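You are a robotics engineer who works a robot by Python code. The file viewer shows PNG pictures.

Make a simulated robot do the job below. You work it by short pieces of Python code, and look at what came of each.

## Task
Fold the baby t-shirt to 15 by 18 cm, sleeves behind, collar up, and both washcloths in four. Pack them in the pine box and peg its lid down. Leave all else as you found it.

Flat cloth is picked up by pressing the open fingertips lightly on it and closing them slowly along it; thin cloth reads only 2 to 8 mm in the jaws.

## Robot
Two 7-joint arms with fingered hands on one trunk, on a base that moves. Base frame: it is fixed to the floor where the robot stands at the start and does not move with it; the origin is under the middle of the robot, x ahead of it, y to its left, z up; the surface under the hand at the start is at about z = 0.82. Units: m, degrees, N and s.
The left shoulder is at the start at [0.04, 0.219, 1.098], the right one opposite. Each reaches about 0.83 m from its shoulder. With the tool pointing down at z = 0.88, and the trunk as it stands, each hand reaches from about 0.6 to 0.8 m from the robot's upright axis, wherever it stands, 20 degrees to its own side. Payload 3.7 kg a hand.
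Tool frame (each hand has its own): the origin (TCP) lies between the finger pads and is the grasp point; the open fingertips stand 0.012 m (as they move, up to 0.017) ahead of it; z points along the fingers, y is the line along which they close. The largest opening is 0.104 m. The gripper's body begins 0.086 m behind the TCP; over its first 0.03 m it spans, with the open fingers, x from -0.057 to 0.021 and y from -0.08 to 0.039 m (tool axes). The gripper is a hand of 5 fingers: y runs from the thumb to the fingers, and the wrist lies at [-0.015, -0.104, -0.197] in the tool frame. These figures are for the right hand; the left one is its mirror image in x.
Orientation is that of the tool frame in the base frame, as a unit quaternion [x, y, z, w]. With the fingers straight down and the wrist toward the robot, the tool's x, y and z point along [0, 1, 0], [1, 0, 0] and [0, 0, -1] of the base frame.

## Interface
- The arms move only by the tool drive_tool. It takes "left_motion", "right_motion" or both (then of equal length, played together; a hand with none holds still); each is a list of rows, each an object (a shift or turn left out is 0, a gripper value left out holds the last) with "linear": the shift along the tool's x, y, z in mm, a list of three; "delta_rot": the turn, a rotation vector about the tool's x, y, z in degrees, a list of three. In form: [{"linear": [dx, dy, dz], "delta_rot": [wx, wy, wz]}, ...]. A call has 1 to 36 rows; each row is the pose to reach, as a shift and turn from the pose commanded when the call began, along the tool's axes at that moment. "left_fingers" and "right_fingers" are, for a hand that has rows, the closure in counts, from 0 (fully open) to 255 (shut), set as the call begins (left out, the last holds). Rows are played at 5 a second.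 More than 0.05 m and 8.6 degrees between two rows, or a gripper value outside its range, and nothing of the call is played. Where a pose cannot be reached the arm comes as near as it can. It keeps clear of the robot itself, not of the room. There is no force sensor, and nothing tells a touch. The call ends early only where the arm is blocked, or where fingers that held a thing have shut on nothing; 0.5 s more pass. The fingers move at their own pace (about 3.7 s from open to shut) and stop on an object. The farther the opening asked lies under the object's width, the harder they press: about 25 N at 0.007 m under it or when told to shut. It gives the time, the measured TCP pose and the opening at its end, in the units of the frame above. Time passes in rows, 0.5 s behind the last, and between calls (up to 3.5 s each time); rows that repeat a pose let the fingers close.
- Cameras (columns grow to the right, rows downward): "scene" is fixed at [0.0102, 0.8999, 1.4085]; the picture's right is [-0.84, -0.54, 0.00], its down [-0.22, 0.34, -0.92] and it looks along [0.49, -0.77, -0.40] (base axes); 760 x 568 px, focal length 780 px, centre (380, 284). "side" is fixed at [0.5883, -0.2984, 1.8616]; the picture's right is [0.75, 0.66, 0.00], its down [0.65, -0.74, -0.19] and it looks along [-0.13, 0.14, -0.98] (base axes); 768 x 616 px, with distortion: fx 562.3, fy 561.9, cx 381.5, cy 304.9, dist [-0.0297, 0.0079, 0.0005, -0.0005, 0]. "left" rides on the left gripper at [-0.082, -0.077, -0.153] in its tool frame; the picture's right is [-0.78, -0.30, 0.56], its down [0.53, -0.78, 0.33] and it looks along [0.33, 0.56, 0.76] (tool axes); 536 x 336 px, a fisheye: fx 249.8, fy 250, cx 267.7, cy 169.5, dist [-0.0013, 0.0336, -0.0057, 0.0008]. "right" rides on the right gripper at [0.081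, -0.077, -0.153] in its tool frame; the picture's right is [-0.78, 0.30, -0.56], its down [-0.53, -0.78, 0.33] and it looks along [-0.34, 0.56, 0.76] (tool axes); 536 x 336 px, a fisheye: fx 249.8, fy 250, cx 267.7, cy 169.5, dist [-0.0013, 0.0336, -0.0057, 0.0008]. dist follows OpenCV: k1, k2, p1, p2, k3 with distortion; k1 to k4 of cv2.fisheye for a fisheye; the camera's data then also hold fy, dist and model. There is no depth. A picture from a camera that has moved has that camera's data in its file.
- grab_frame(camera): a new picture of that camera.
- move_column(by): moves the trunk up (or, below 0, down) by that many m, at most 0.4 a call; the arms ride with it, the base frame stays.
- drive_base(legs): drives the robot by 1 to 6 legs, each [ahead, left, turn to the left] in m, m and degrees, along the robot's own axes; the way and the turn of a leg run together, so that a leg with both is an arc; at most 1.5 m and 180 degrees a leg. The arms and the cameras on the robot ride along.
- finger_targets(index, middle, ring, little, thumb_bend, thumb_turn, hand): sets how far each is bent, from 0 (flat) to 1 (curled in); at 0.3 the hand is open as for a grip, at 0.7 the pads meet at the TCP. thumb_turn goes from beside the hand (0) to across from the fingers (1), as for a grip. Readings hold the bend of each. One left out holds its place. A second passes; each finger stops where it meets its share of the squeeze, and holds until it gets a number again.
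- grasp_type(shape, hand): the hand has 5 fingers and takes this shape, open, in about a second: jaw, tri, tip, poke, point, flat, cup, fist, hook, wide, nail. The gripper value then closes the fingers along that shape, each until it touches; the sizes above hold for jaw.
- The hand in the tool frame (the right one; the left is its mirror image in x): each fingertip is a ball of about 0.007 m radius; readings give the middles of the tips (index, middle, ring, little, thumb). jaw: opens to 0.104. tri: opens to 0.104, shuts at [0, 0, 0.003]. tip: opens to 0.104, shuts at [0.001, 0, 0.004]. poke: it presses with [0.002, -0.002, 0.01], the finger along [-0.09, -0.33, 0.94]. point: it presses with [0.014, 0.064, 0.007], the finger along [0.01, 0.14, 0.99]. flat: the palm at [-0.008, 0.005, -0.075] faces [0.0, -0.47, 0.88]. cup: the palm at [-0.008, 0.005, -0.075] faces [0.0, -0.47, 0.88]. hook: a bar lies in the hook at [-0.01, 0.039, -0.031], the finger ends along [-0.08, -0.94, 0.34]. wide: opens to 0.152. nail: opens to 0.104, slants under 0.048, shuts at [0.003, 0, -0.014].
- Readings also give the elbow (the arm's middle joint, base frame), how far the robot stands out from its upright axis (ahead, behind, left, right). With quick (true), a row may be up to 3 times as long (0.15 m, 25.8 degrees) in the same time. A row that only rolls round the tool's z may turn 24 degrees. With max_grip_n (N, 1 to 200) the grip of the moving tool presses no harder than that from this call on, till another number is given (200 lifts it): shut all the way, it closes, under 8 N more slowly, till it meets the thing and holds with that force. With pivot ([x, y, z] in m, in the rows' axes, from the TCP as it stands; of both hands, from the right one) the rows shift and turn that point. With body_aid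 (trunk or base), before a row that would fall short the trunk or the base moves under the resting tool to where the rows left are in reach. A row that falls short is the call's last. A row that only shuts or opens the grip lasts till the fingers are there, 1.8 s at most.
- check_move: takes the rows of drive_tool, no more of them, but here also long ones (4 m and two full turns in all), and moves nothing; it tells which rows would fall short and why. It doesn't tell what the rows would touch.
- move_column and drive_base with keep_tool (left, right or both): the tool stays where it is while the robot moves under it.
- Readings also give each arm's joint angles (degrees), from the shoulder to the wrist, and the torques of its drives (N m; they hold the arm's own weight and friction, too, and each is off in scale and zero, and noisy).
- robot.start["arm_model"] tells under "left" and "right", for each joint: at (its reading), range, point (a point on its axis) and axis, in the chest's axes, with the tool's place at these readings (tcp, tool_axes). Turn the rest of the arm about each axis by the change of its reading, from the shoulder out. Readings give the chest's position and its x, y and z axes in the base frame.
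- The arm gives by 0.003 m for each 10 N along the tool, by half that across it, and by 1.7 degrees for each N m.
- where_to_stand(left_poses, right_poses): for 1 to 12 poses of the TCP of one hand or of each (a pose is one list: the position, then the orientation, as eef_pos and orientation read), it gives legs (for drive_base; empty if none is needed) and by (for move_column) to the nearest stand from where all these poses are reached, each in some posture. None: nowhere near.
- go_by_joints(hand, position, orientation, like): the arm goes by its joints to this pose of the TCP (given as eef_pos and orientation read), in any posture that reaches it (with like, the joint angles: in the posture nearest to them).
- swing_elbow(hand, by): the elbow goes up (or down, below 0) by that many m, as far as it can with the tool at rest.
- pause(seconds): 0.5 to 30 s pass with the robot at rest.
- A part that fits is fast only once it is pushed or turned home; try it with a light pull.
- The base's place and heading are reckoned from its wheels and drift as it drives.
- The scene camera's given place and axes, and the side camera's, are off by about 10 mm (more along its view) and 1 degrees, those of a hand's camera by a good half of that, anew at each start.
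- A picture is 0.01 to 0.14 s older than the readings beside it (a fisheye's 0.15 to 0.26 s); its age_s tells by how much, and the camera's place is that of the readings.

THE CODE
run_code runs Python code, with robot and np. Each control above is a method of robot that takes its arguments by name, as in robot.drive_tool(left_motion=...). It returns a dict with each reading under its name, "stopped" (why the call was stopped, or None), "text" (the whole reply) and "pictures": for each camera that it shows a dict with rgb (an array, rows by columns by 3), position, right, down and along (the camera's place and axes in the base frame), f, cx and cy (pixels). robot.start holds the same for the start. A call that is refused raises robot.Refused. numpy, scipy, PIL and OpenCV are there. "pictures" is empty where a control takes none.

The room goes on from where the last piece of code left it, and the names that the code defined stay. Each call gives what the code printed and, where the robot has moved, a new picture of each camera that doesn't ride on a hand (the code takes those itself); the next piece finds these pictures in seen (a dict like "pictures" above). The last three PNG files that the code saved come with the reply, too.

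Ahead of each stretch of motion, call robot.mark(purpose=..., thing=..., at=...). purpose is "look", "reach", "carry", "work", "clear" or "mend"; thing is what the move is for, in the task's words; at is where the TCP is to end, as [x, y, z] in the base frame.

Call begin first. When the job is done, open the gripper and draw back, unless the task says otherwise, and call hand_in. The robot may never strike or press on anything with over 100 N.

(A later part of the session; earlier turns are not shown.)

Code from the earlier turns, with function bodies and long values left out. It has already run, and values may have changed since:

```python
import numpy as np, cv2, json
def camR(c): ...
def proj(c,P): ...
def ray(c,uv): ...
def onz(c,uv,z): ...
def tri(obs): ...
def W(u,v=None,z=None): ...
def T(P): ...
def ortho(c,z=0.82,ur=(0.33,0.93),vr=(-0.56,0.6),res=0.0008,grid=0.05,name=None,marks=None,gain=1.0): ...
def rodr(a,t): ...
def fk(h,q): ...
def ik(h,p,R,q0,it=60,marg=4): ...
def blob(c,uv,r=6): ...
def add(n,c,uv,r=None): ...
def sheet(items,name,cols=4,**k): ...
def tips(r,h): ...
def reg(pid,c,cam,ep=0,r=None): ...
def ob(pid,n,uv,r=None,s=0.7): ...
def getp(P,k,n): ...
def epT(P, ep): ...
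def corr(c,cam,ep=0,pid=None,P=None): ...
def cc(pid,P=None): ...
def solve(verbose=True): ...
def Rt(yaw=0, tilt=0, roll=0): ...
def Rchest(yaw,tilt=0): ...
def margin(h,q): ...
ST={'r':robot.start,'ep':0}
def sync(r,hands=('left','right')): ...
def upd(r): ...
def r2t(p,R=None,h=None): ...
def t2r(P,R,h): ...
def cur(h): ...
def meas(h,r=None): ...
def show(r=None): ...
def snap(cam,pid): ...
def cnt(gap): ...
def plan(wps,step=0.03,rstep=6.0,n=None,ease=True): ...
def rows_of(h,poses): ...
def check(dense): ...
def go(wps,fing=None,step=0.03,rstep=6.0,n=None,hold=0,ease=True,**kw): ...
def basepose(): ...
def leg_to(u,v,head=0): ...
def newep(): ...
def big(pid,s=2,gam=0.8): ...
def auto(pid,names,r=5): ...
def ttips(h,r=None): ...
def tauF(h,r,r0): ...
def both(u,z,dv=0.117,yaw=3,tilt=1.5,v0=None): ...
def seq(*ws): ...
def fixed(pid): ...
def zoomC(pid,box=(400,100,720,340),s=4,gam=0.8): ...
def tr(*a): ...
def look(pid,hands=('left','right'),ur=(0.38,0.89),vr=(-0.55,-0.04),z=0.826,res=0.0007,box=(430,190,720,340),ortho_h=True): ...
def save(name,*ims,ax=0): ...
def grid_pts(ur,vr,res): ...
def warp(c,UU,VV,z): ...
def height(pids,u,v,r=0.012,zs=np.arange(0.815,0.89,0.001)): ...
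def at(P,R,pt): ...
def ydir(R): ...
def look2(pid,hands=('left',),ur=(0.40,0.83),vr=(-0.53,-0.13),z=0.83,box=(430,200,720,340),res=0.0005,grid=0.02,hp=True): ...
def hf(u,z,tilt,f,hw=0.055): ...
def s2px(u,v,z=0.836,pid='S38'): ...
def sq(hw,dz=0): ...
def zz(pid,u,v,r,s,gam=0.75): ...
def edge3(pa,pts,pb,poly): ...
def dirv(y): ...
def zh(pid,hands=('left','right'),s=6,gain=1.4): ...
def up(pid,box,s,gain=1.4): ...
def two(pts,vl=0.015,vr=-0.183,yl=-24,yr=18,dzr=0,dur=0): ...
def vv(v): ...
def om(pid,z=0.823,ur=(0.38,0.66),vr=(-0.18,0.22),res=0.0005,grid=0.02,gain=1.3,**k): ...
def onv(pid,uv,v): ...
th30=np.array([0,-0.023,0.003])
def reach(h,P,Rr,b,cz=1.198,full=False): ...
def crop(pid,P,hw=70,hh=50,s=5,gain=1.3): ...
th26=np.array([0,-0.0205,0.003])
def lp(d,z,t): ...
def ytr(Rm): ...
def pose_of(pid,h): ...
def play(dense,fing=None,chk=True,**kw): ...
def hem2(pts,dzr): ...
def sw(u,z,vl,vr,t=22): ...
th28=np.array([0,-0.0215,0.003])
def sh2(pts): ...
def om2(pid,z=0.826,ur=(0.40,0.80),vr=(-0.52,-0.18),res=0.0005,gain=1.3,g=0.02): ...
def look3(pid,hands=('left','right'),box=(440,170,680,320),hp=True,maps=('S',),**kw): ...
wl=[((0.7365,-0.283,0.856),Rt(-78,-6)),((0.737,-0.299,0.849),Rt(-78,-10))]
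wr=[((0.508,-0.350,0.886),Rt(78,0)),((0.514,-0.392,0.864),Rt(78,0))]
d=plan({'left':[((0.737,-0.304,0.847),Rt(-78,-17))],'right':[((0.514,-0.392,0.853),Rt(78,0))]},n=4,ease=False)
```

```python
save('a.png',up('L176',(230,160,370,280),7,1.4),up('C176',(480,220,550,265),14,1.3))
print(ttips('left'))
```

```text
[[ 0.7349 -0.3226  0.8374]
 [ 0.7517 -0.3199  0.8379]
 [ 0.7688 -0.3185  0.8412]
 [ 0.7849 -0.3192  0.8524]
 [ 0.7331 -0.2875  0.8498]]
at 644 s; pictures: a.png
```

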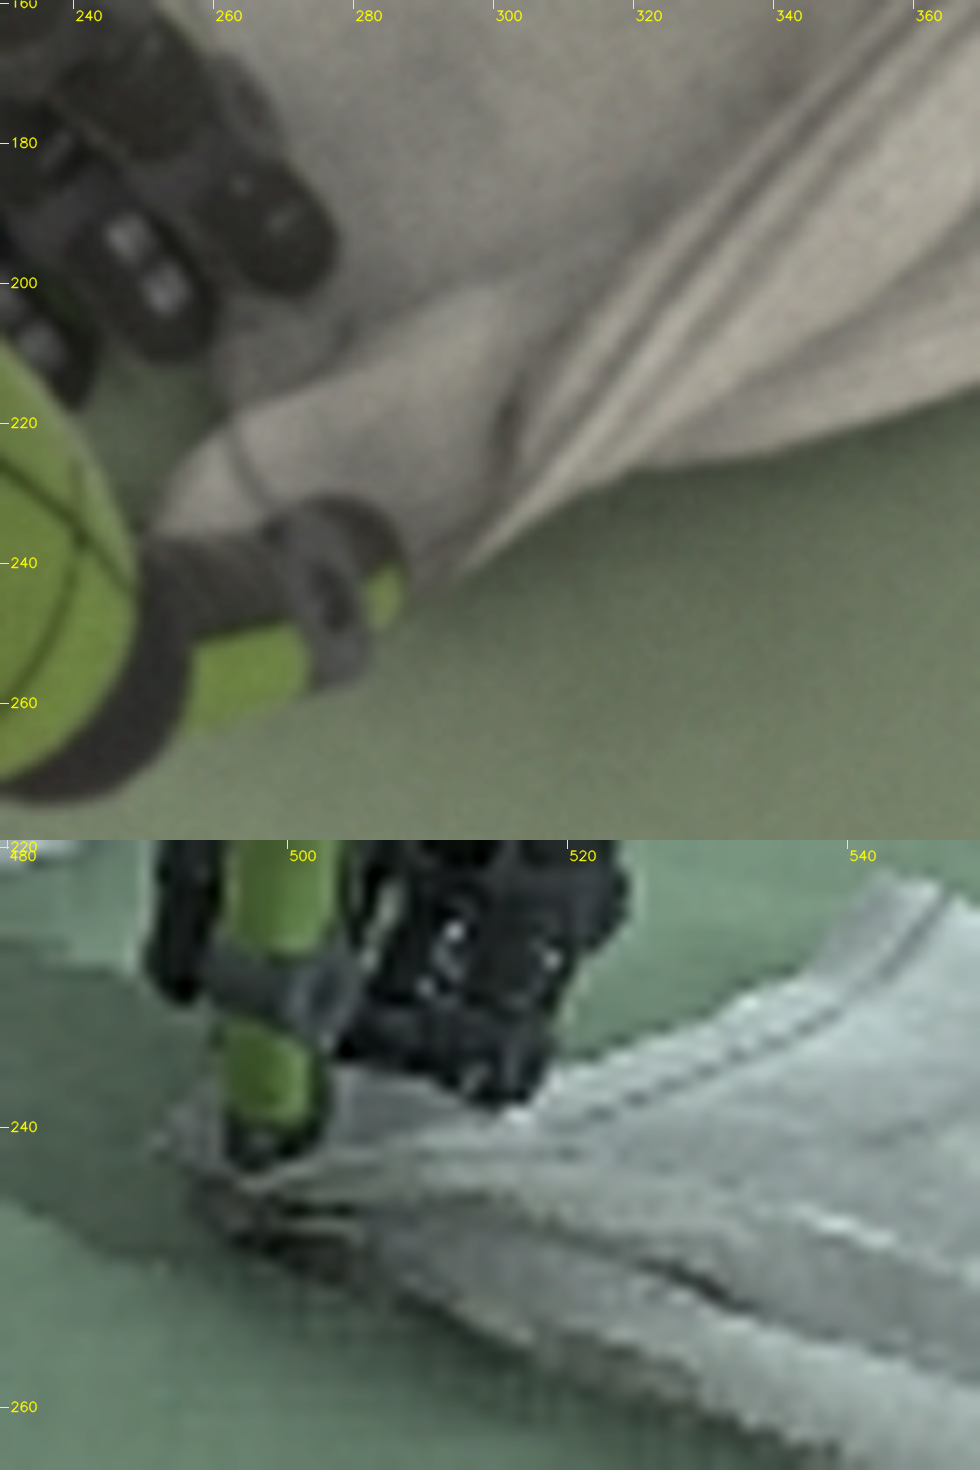

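```python
print(th26,th28,th30)
th22=np.array([th26[0],th26[1]+0.002,th26[2]])
thL=th22*np.array([-1,1,1]) 
P1,R1=at((0.733,-0.282,0.861),Rt(-78,-10),thL); P2,R2=at((0.735,-0.258,0.856),Rt(-78,10),thL); print(P1,P2)
r=go({'left':[(P1,R1),(P2,R2)],'right':[((0.514,-0.394,0.885),Rt(78,0)),((0.56,-0.45,0.92),Rt(78,0))]},step=0.025); show()
print(ttips('left'))
look3('177')
save('h.png',up('L177',(230,120,400,260),6,1.4),up('C177',(470,215,555,265),12,1.3))
```

```text
[ 0.     -0.0205  0.003 ] [ 0.     -0.0215  0.003 ] [ 0.    -0.023  0.003]
[ 0.7369 -0.3003  0.8607] [ 0.7387 -0.2753  0.8622]
t 646.3 stopped None chest [0.0493, -0.3259, 1.1986] base [0.0473, -0.326, -17.9]
left at [ 0.7388 -0.2772  0.8628] cmd [ 0.7387 -0.2753  0.8622] gap 0.0216 q [72.0, 18.0, -85.0, 54.0, 117.0, -48.0, -61.0] tau [16.62, -1.97, 6.49, 1.07, 0.52, 0.37, 0.13]
right at [ 0.5588 -0.4523  0.9193] cmd [ 0.56 -0.45  0.92] gap 0.0283 q [100.0, 59.0, -119.0, 112.0, 112.0, -38.0, -41.0] tau [11.5, -1.82, 5.04, -0.72, 0.5, 0.51, -0.07]
[[ 0.7368 -0.2962  0.8614]
 [ 0.7535 -0.2932  0.8622]
 [ 0.7702 -0.2901  0.8661]
 [ 0.7852 -0.2854  0.8779]
 [ 0.7345 -0.2593  0.8567]]
at 646 s; pictures: scene, side, a.png, c.png, h.png
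```

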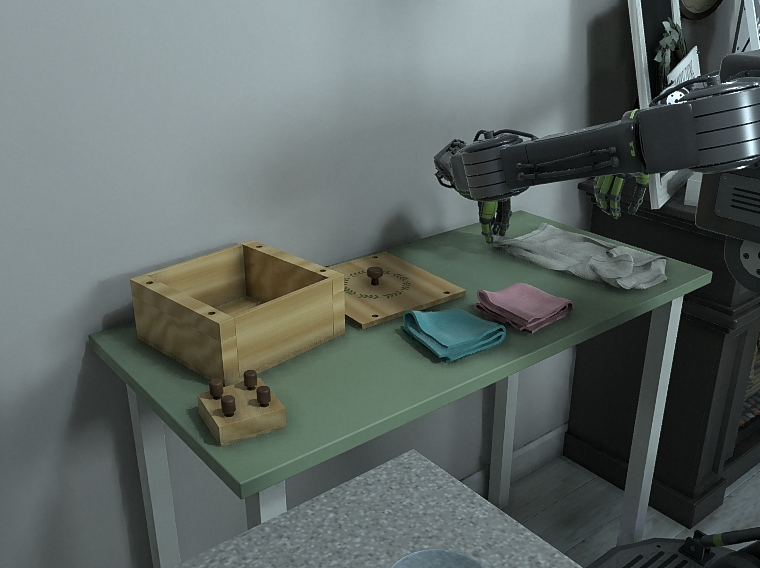

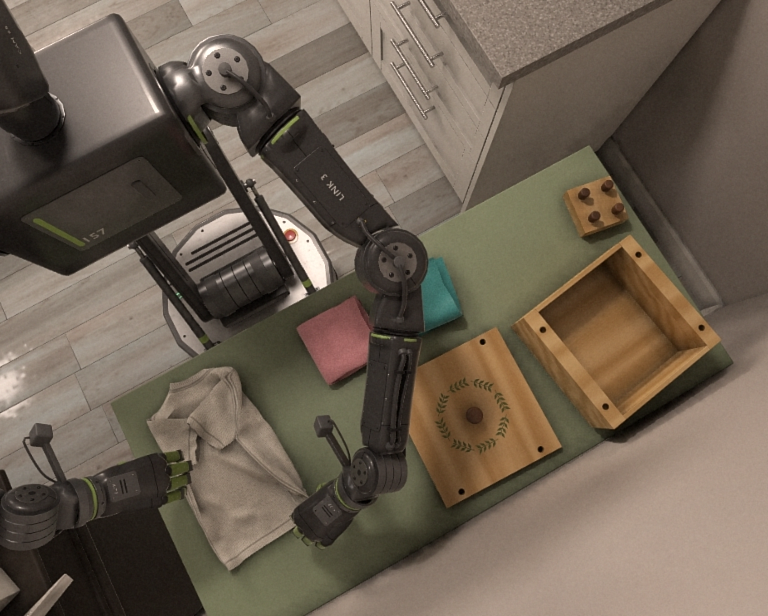

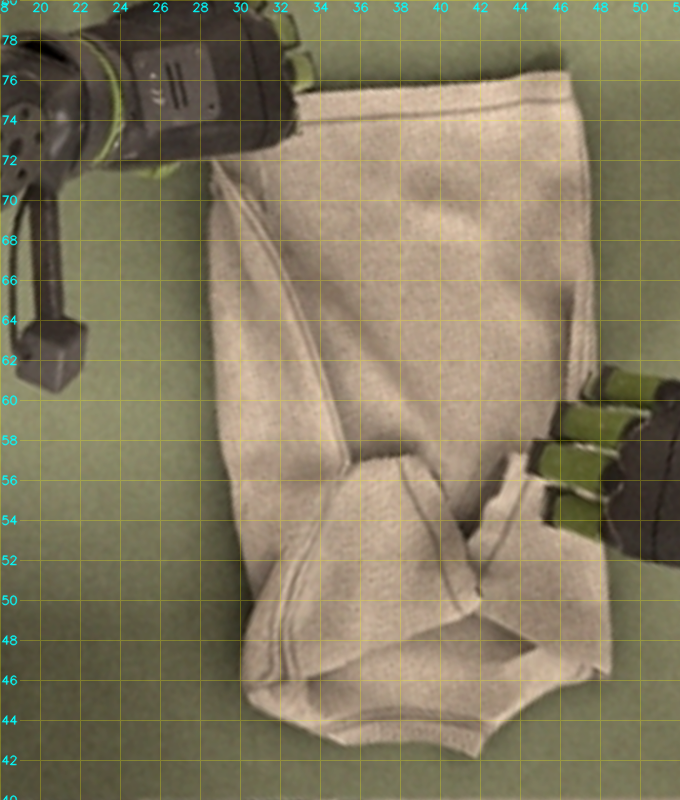

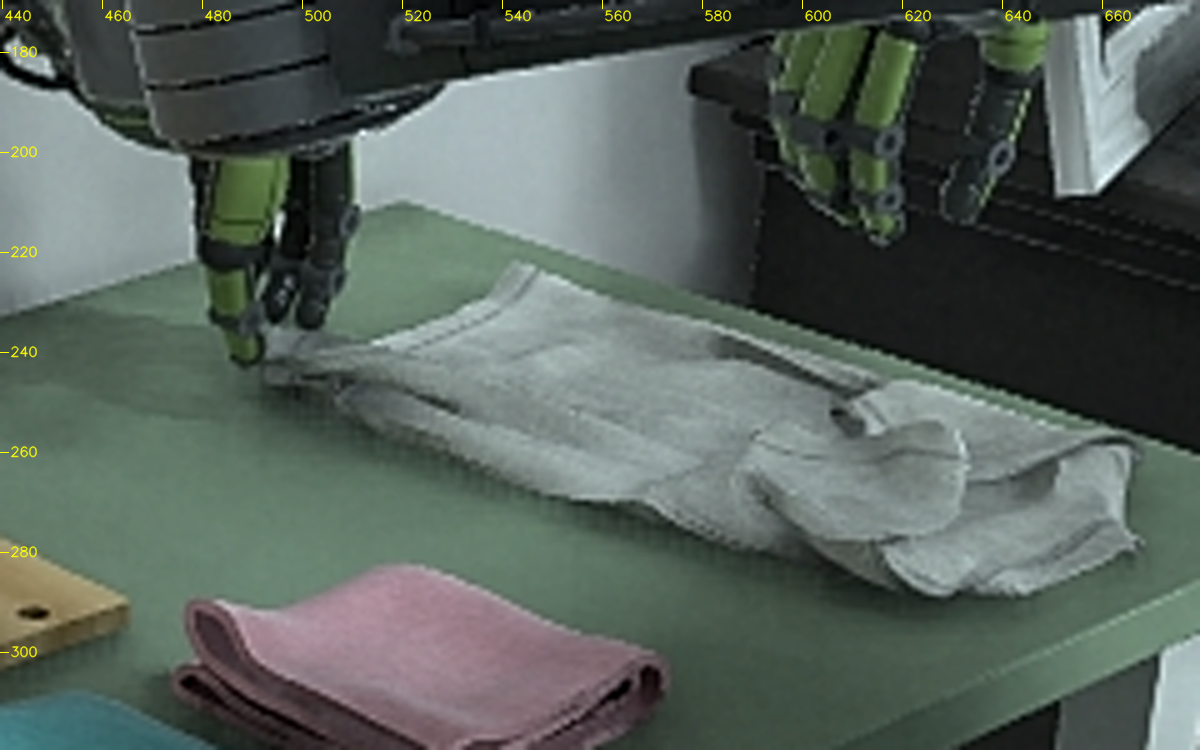

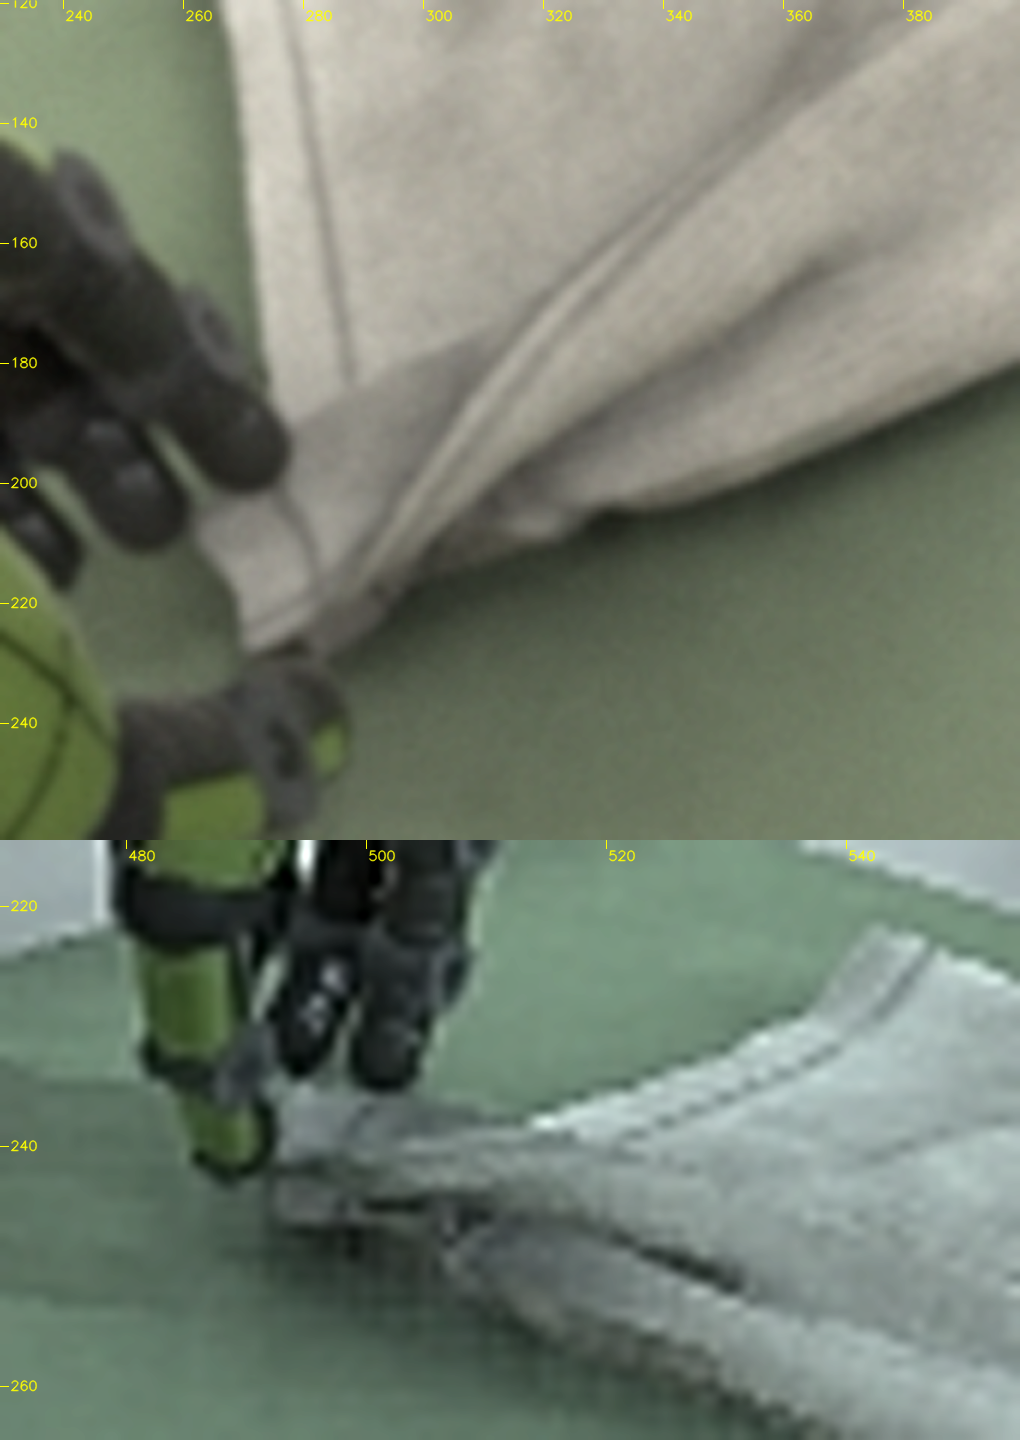

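```python
tr(('L177',(271,227)),('C177',(492.5,242)))
tr(('L177',(261,206)),('C177',(492.5,236)))
tr(('L177',(284,229)),('C177',(493,246.5)))
tr(('L177',(320,209)),('C177',(508,251)))
```

```text
[ 0.7527 -0.2834  0.8358] [[2.5, -2.2], [-1.3, -0.5]]
[ 0.7652 -0.303   0.8395] [[-1.6, 1.6], [1.0, 0.2]]
[ 0.7464 -0.2812  0.8275] [[1.0, -1.0], [-0.6, -0.2]]
[ 0.7114 -0.2894  0.8258] [[0.5, -0.8], [-0.4, -0.0]]
at 646 s; pictures: none, as the robot has not moved
```

```python
robot.mark(purpose='work',thing='baby t-shirt',at=W(0.75,-0.36,0.862).tolist())
th50=np.array([0,-0.0328,0.003]); Rs=Rt(-80,14)
w=[at((0.742,-0.250,0.846),Rt(-79,12),np.array([0,-0.027,0.003])),at((0.746,-0.264,0.8335),Rs,th50)]
r=go({'left':w},fing={'left':cnt(0.05)},n=6,ease=False); print(ttips('left'))
w=[at(p,Rs,th50) for p in [(0.746,-0.276,0.8335),(0.746,-0.281,0.842),(0.746,-0.290,0.851),(0.746,-0.305,0.854),(0.746,-0.328,0.848)]]
r=go({'left':w},step=0.009); show(); print(ttips('left'))
look3('178',hands=('left',))
save('h.png',up('L178',(230,140,400,300),6,1.4),up('C178',(470,215,555,265),12,1.3))
```

```text
[[ 0.7504 -0.3308  0.8489]
 [ 0.7669 -0.3266  0.8483]
 [ 0.7842 -0.3245  0.853 ]
 [ 0.7979 -0.3208  0.8654]
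 [ 0.7463 -0.2663  0.8345]]
t 650.7 stopped None chest [0.0492, -0.3267, 1.1983] base [0.0473, -0.326, -17.9]
left at [ 0.7513 -0.3606  0.8585] cmd [ 0.7514 -0.3586  0.8588] gap 0.0497 q [70.0, 2.0, -79.0, 35.0, 118.0, -50.0, -69.0] tau [17.16, -2.42, 5.17, 2.21, 0.59, 0.37, 0.2]
right at [ 0.5589 -0.4523  0.9193] cmd [ 0.56 -0.45  0.92] gap 0.0283 q [100.0, 59.0, -119.0, 112.0, 112.0, -38.0, -40.0] tau [11.91, -1.89, 5.01, -0.63, 0.57, 0.48, -0.05]
[[ 0.7504 -0.394   0.8624]
 [ 0.7669 -0.3899  0.8618]
 [ 0.7842 -0.3877  0.8665]
 [ 0.7979 -0.384   0.8789]
 [ 0.7463 -0.3295  0.848 ]]
at 651 s; pictures: scene, side, a.png, c.png, h.png
```

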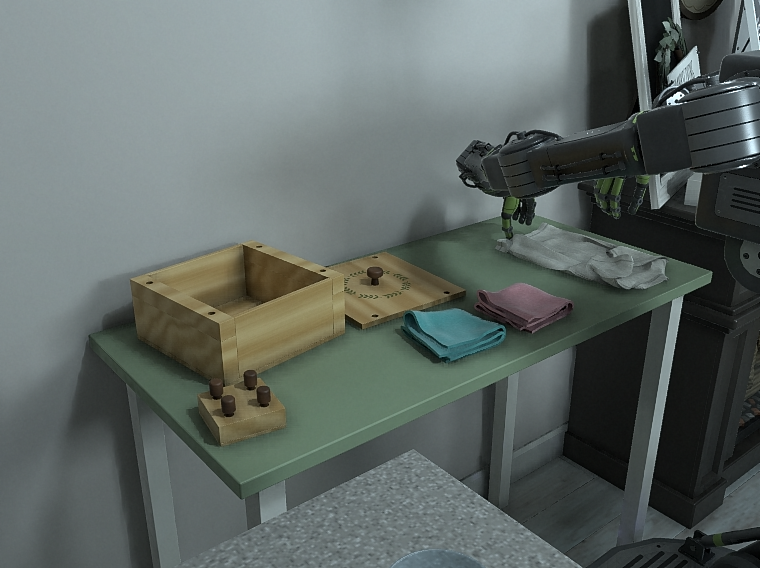

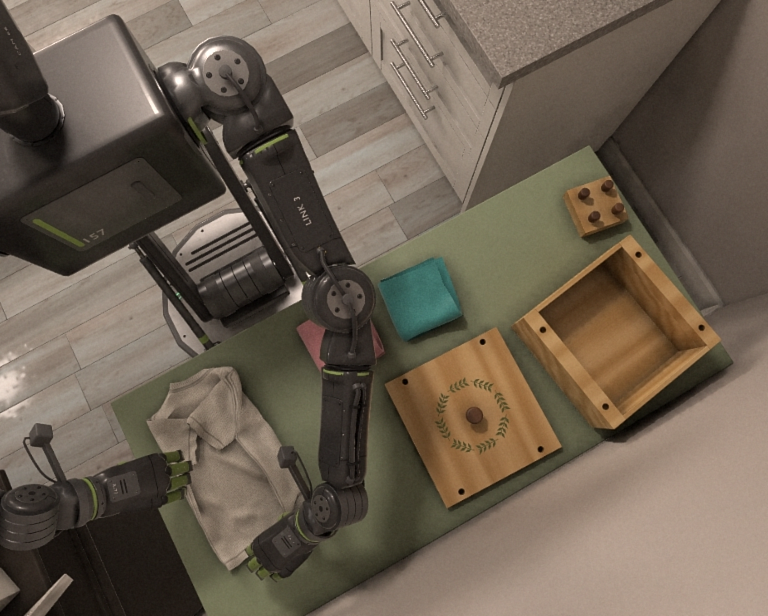

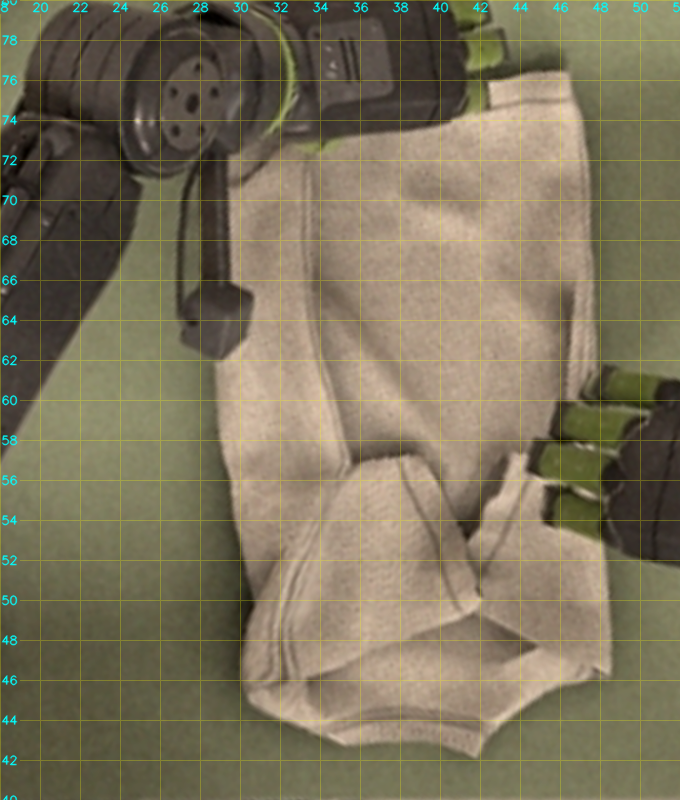

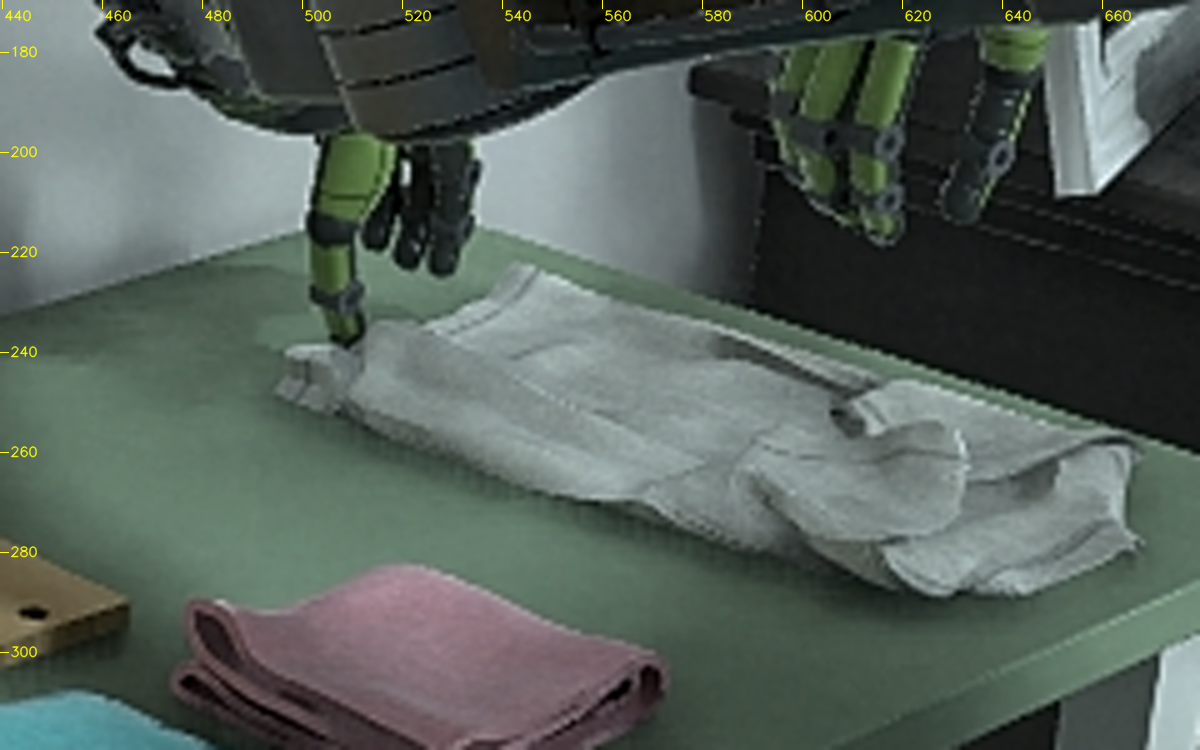

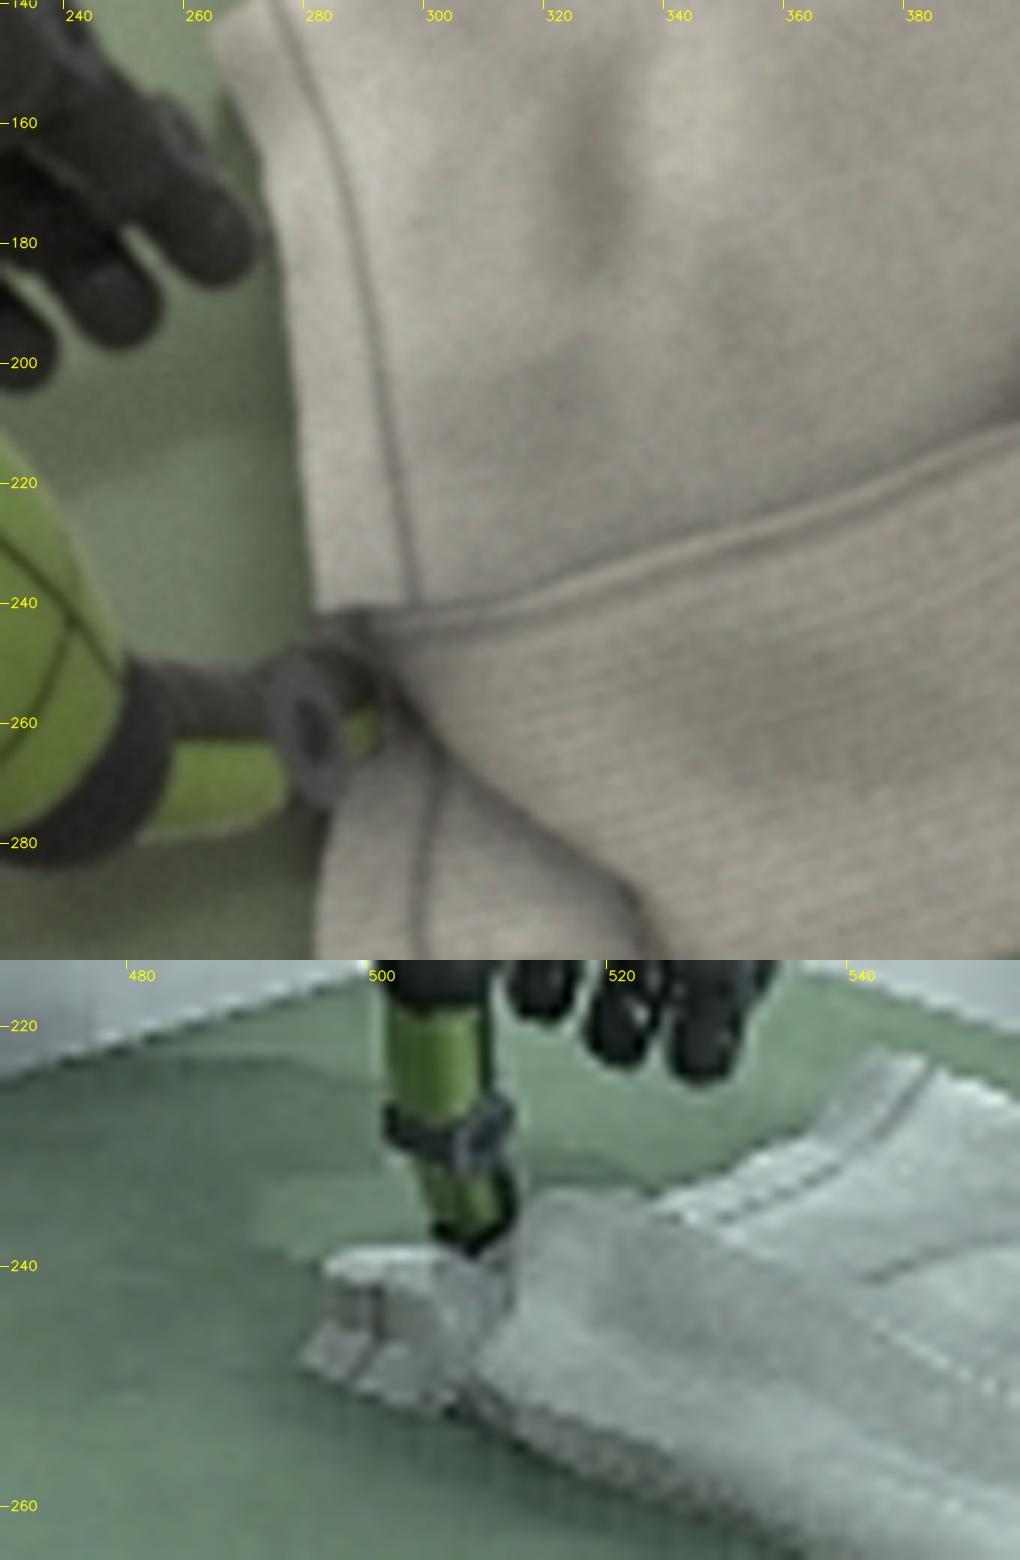

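```python
robot.mark(purpose='reach',thing='baby t-shirt',at=W(0.535,-0.39,0.90).tolist())
wl=[((0.751,-0.365,0.888),Rt(-80,10)),((0.70,-0.315,0.91),Rt(-80,4)),((0.59,-0.315,0.915),Rt(-80,0)),((0.535,-0.385,0.905),Rt(-80,0))]
wr=[((0.56,-0.455,0.92),Rt(78,0)),((0.60,-0.457,0.92),Rt(78,0)),((0.70,-0.455,0.905),Rt(78,0)),((0.745,-0.445,0.875),Rt(78,2))]
d=plan({'left':wl,'right':wr},step=0.03); print(check(d))
r=play(d,fing={'left':cnt(0.028),'right':cnt(0.026)}); show()
look3('179')
```

```text
every row is in reach
left fingertips at the last pose, as now bent (base frame): [[0.37, -0.577, 0.902], [0.387, -0.579, 0.902], [0.404, -0.582, 0.906], [0.417, -0.586, 0.918], [0.385, -0.513, 0.903]]
right fingertips at the last pose, as now bent (base frame): [[0.568, -0.645, 0.869], [0.583, -0.654, 0.869], [0.597, -0.661, 0.873], [0.612, -0.668, 0.885], [0.552, -0.686, 0.869]]
t 654.0 stopped None chest [0.0496, -0.3264, 1.1993] base [0.0473, -0.326, -17.9]
left at [ 0.5339 -0.3873  0.9052] cmd [ 0.535 -0.385  0.905] gap 0.0269 q [91.0, 14.0, -108.0, 102.0, 78.0, -36.0, 14.0] tau [13.47, -1.7, 7.98, -0.52, -0.18, 0.82, 0.07]
right at [ 0.7442 -0.4473  0.874 ] cmd [ 0.745 -0.445  0.875] gap 0.0265 q [82.0, 31.0, -102.0, 54.0, 134.0, -55.0, -74.0] tau [17.96, -0.35, 4.22, -1.68, 0.92, 0.11, -0.08]
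at 654 s; pictures: scene, side, a.png, c.png, h.png
```

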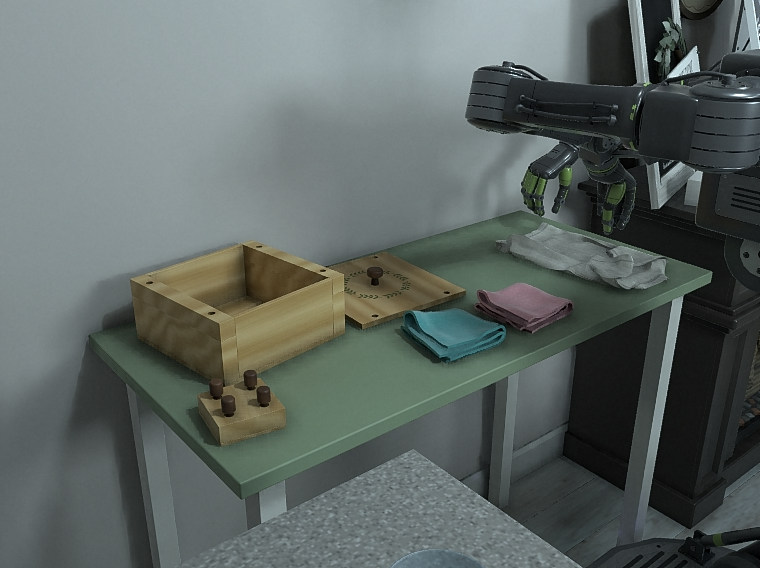

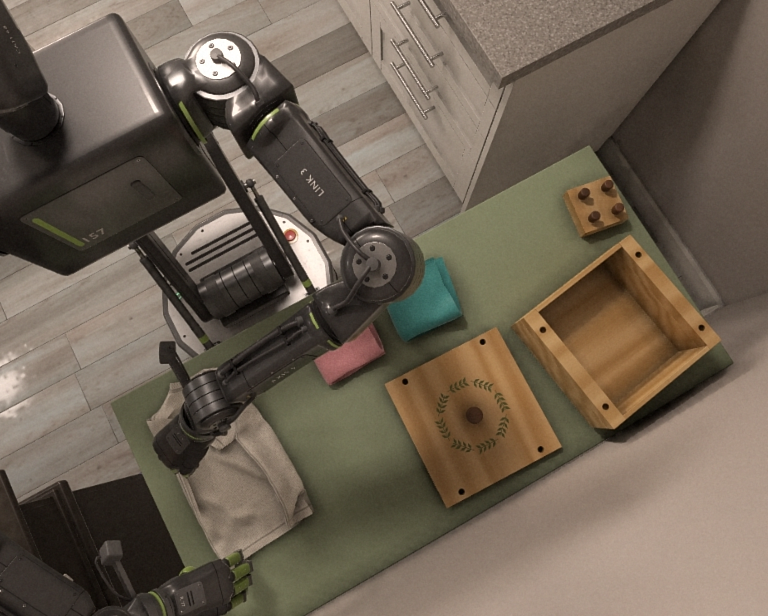

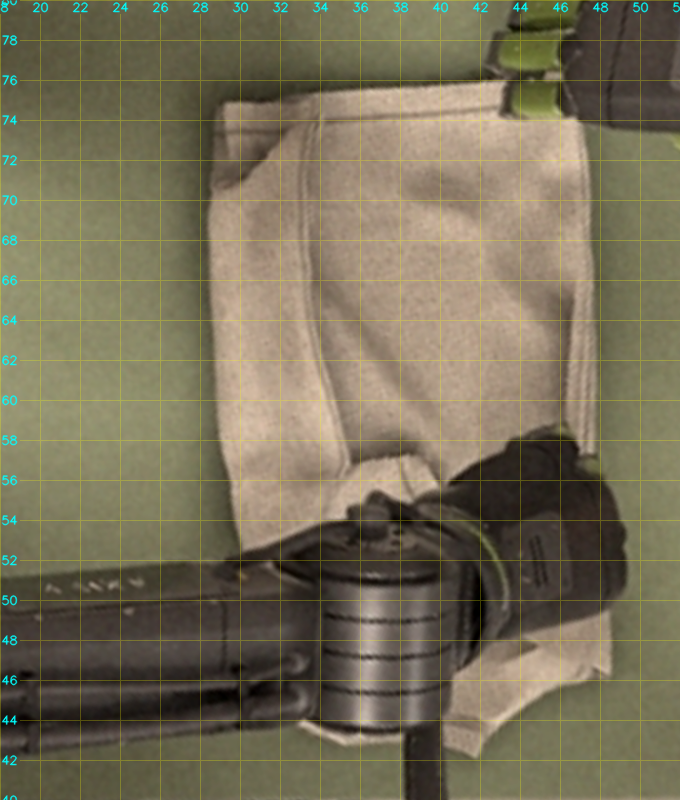

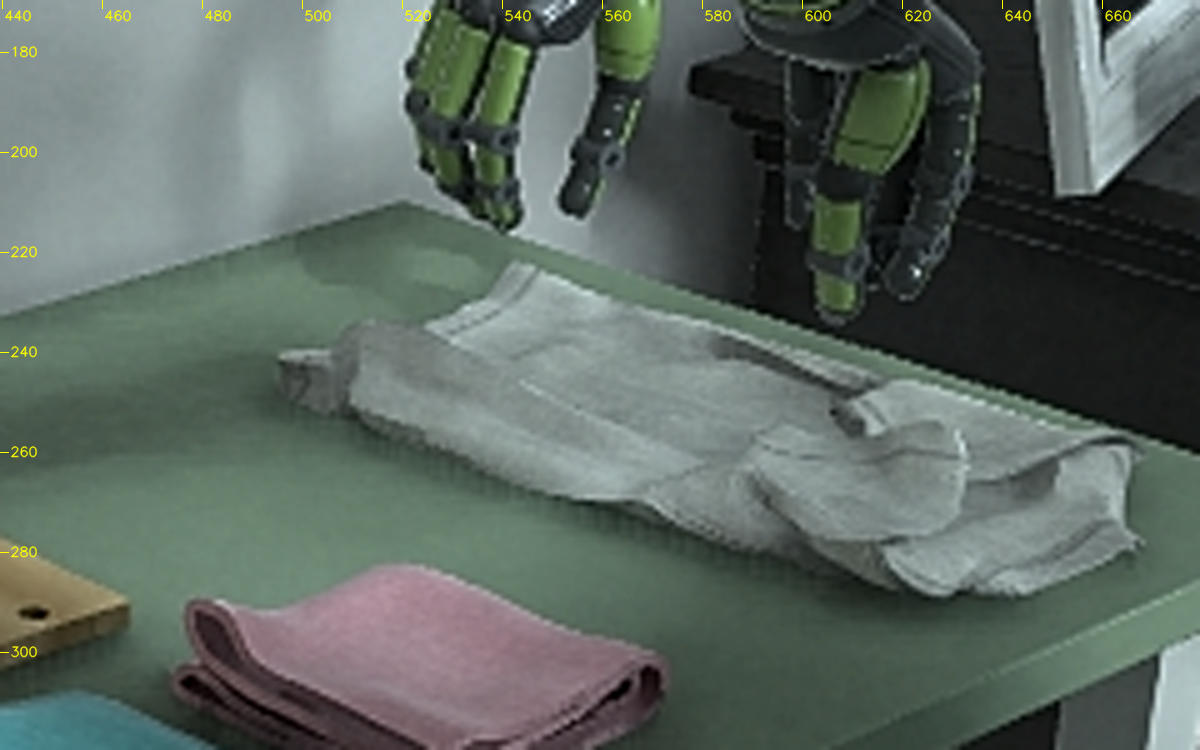

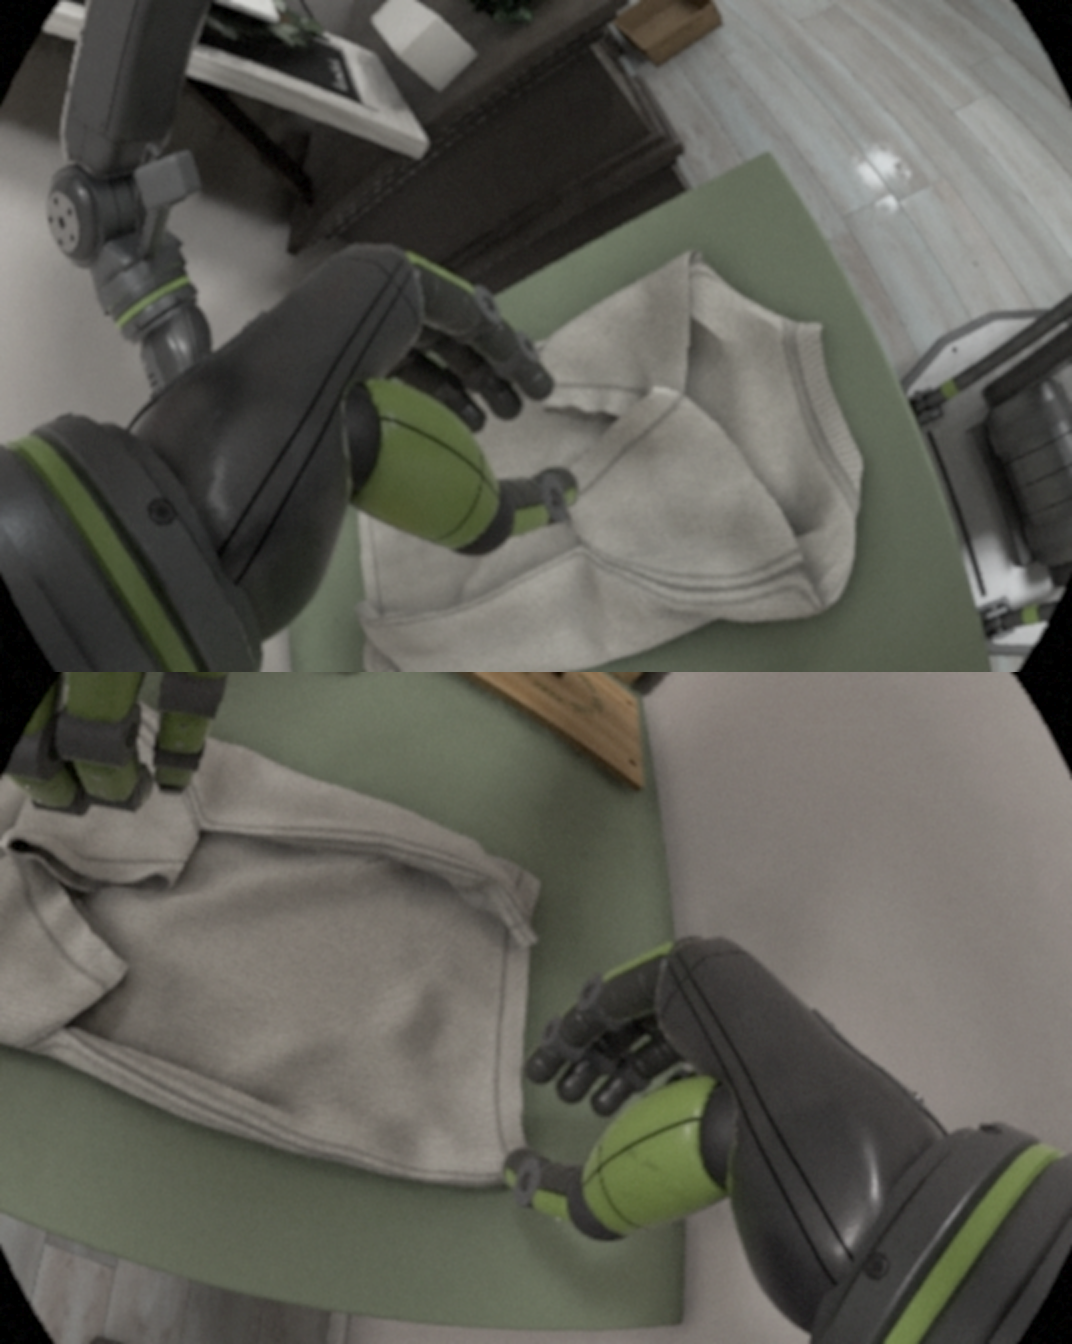

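```python
r=ST['r']; print([k for k in r if 'elbow' in k]); 
for k in r:
    if 'elbow' in k: print(k,T(r2t(np.array(r[k]),None,'right')))
save('a.png',up('L179',(250,160,370,250),7,1.3),up('R179',(0,60,120,200),7,1.4),ax=1)
save('c.png',up('S178',(150,400,250,500),8,1.3),up('C179',(590,230,680,290),9,1.3),ax=1)
```

```text
['left_elbow', 'right_elbow']
left_elbow [ 0.4992 -0.0055  1.1988]
right_elbow [ 0.4659 -0.648   1.157 ]
at 654 s; pictures: a.png, c.png
```

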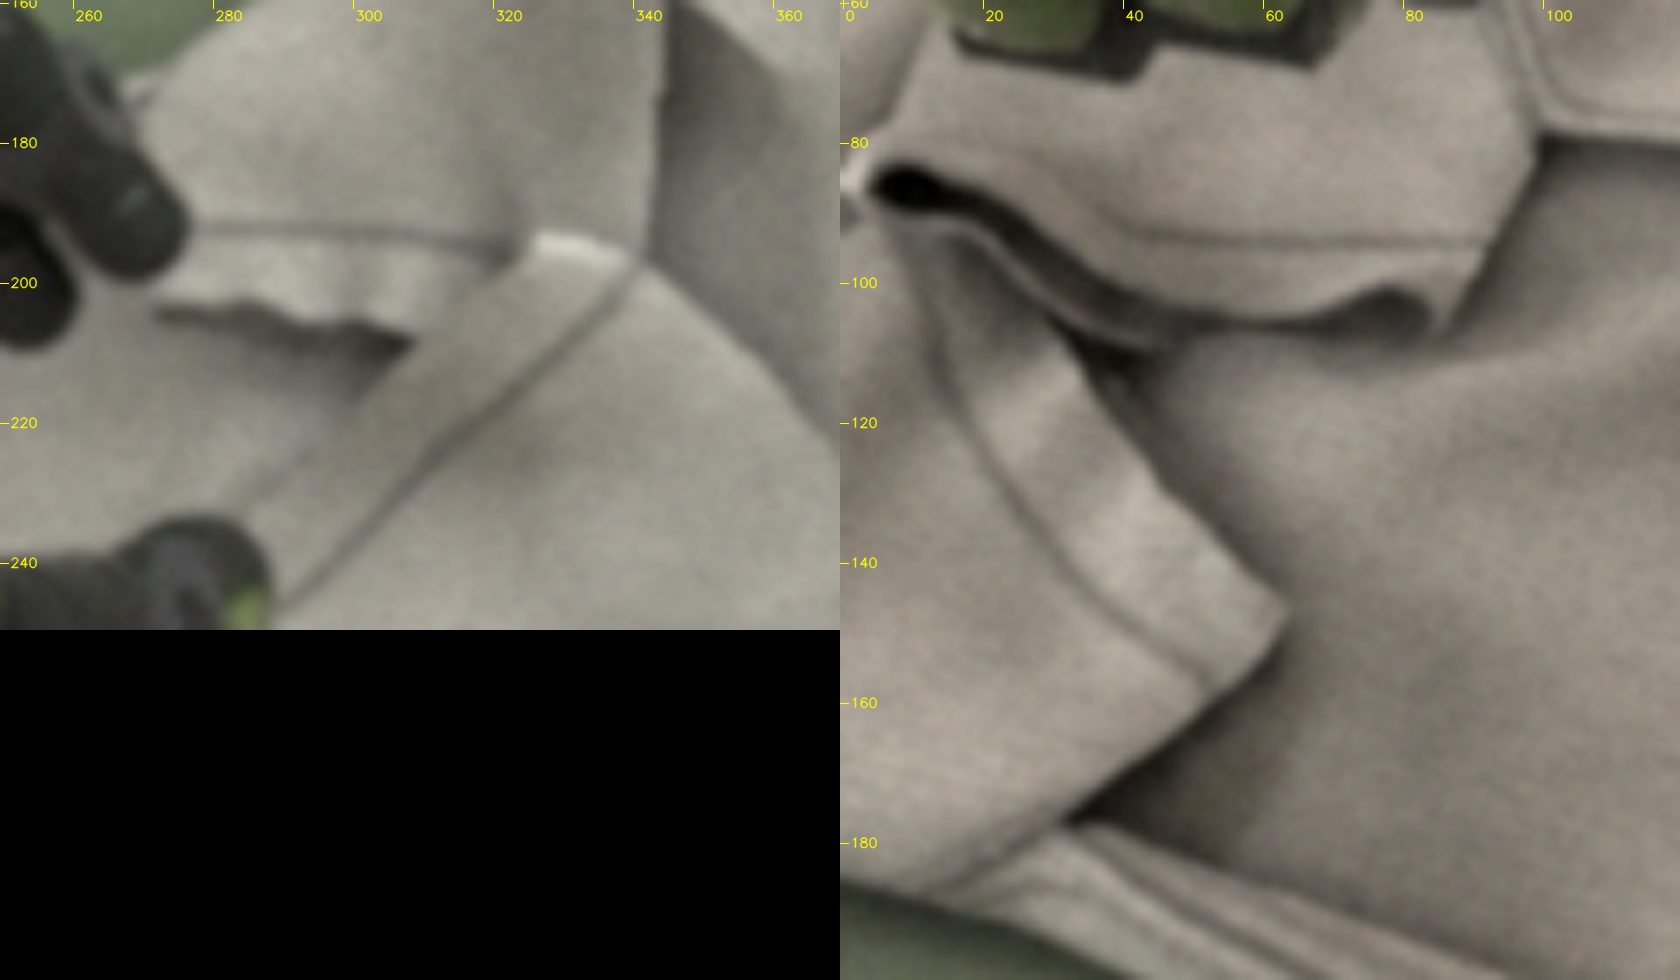

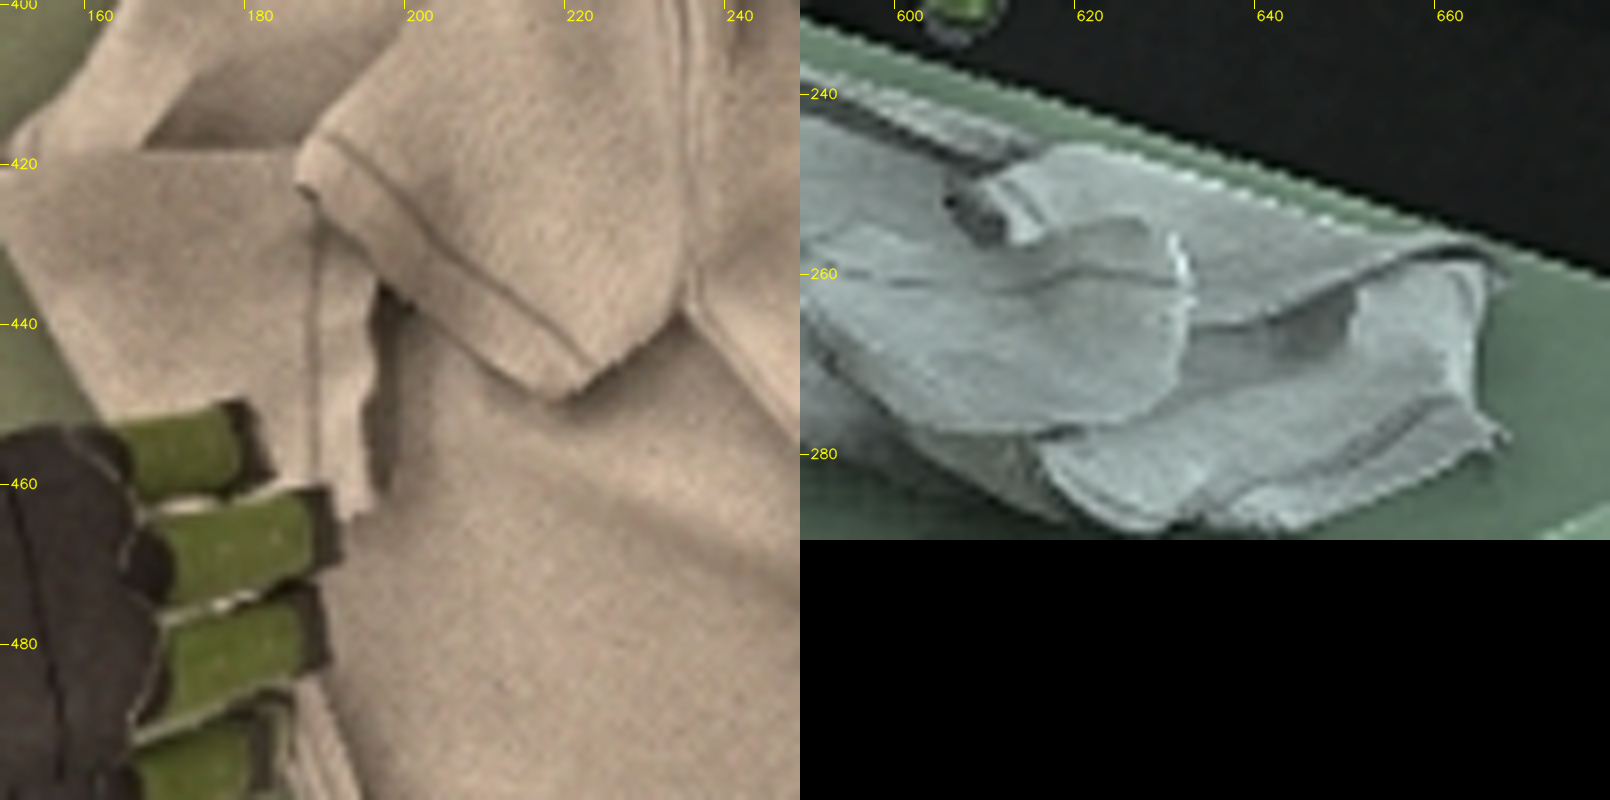

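```python
print('right cuff far corner'); tr(('R179',(64,147)),('S178',(196,463)),('C179',(610,252)))
print('left cuff tip'); tr(('L179',(326,194)),('S178',(187,420)),('R179',(3,85)))
print('left cuff far corner'); tr(('R179',(85,106)),('S178',(220,449)))
print('right armpit'); tr(('R179',(32,177)),('C179',(617,247)))
print('right shoulder'); tr(('L179',(347,126)),('C179',(666,258)),('S178',(149,419)))
print('right hem corner'); 
for z in (0.826,0.835): print(T(onz(cc('S178'),(231,570),z)))
tr(('S177',(231,570)),('C179',(544,222)),('L175',(220,80)))
print('cuff mid edge'); 
for z in (0.832,0.84): print(T(onz(cc('L179'),(296,206),z)),T(onz(cc('S178'),(196,445),z)),T(onz(cc('R179'),(42,126),z)))
```

```text
right cuff far corner
[ 0.5729 -0.4341  0.8313] [[-4.4, 2.0], [-0.2, -0.7], [-2.4, -0.4]]
left cuff tip
[ 0.5025 -0.4107  0.8468] [[0.7, -0.8], [0.8, 0.7], [-1.0, -0.6]]
left cuff far corner
[ 0.5724 -0.3871  0.8276] [[0.2, 0.0], [-0.0, -0.0]]
right armpit
[ 0.5675 -0.4625  0.8366] [[4.2, -0.8], [1.7, -0.2]]
right shoulder
[ 0.4647 -0.4723  0.8411] [[-1.7, 0.3], [0.5, 0.2], [0.2, -0.6]]
right hem corner
[ 0.7658 -0.4603  0.826 ]
[ 0.7649 -0.4571  0.835 ]
[ 0.7634 -0.4575  0.8391] [[-1.2, 0.0], [-1.2, -0.3], [1.2, -0.1]]
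cuff mid edge
[ 0.5428 -0.4159  0.832 ] [ 0.546  -0.4207  0.832 ] [ 0.5493 -0.4225  0.832 ]
[ 0.5391 -0.4127  0.84  ] [ 0.5469 -0.4181  0.84  ] [ 0.5531 -0.426   0.84  ]
at 654 s; pictures: none, as the robot has not moved
```

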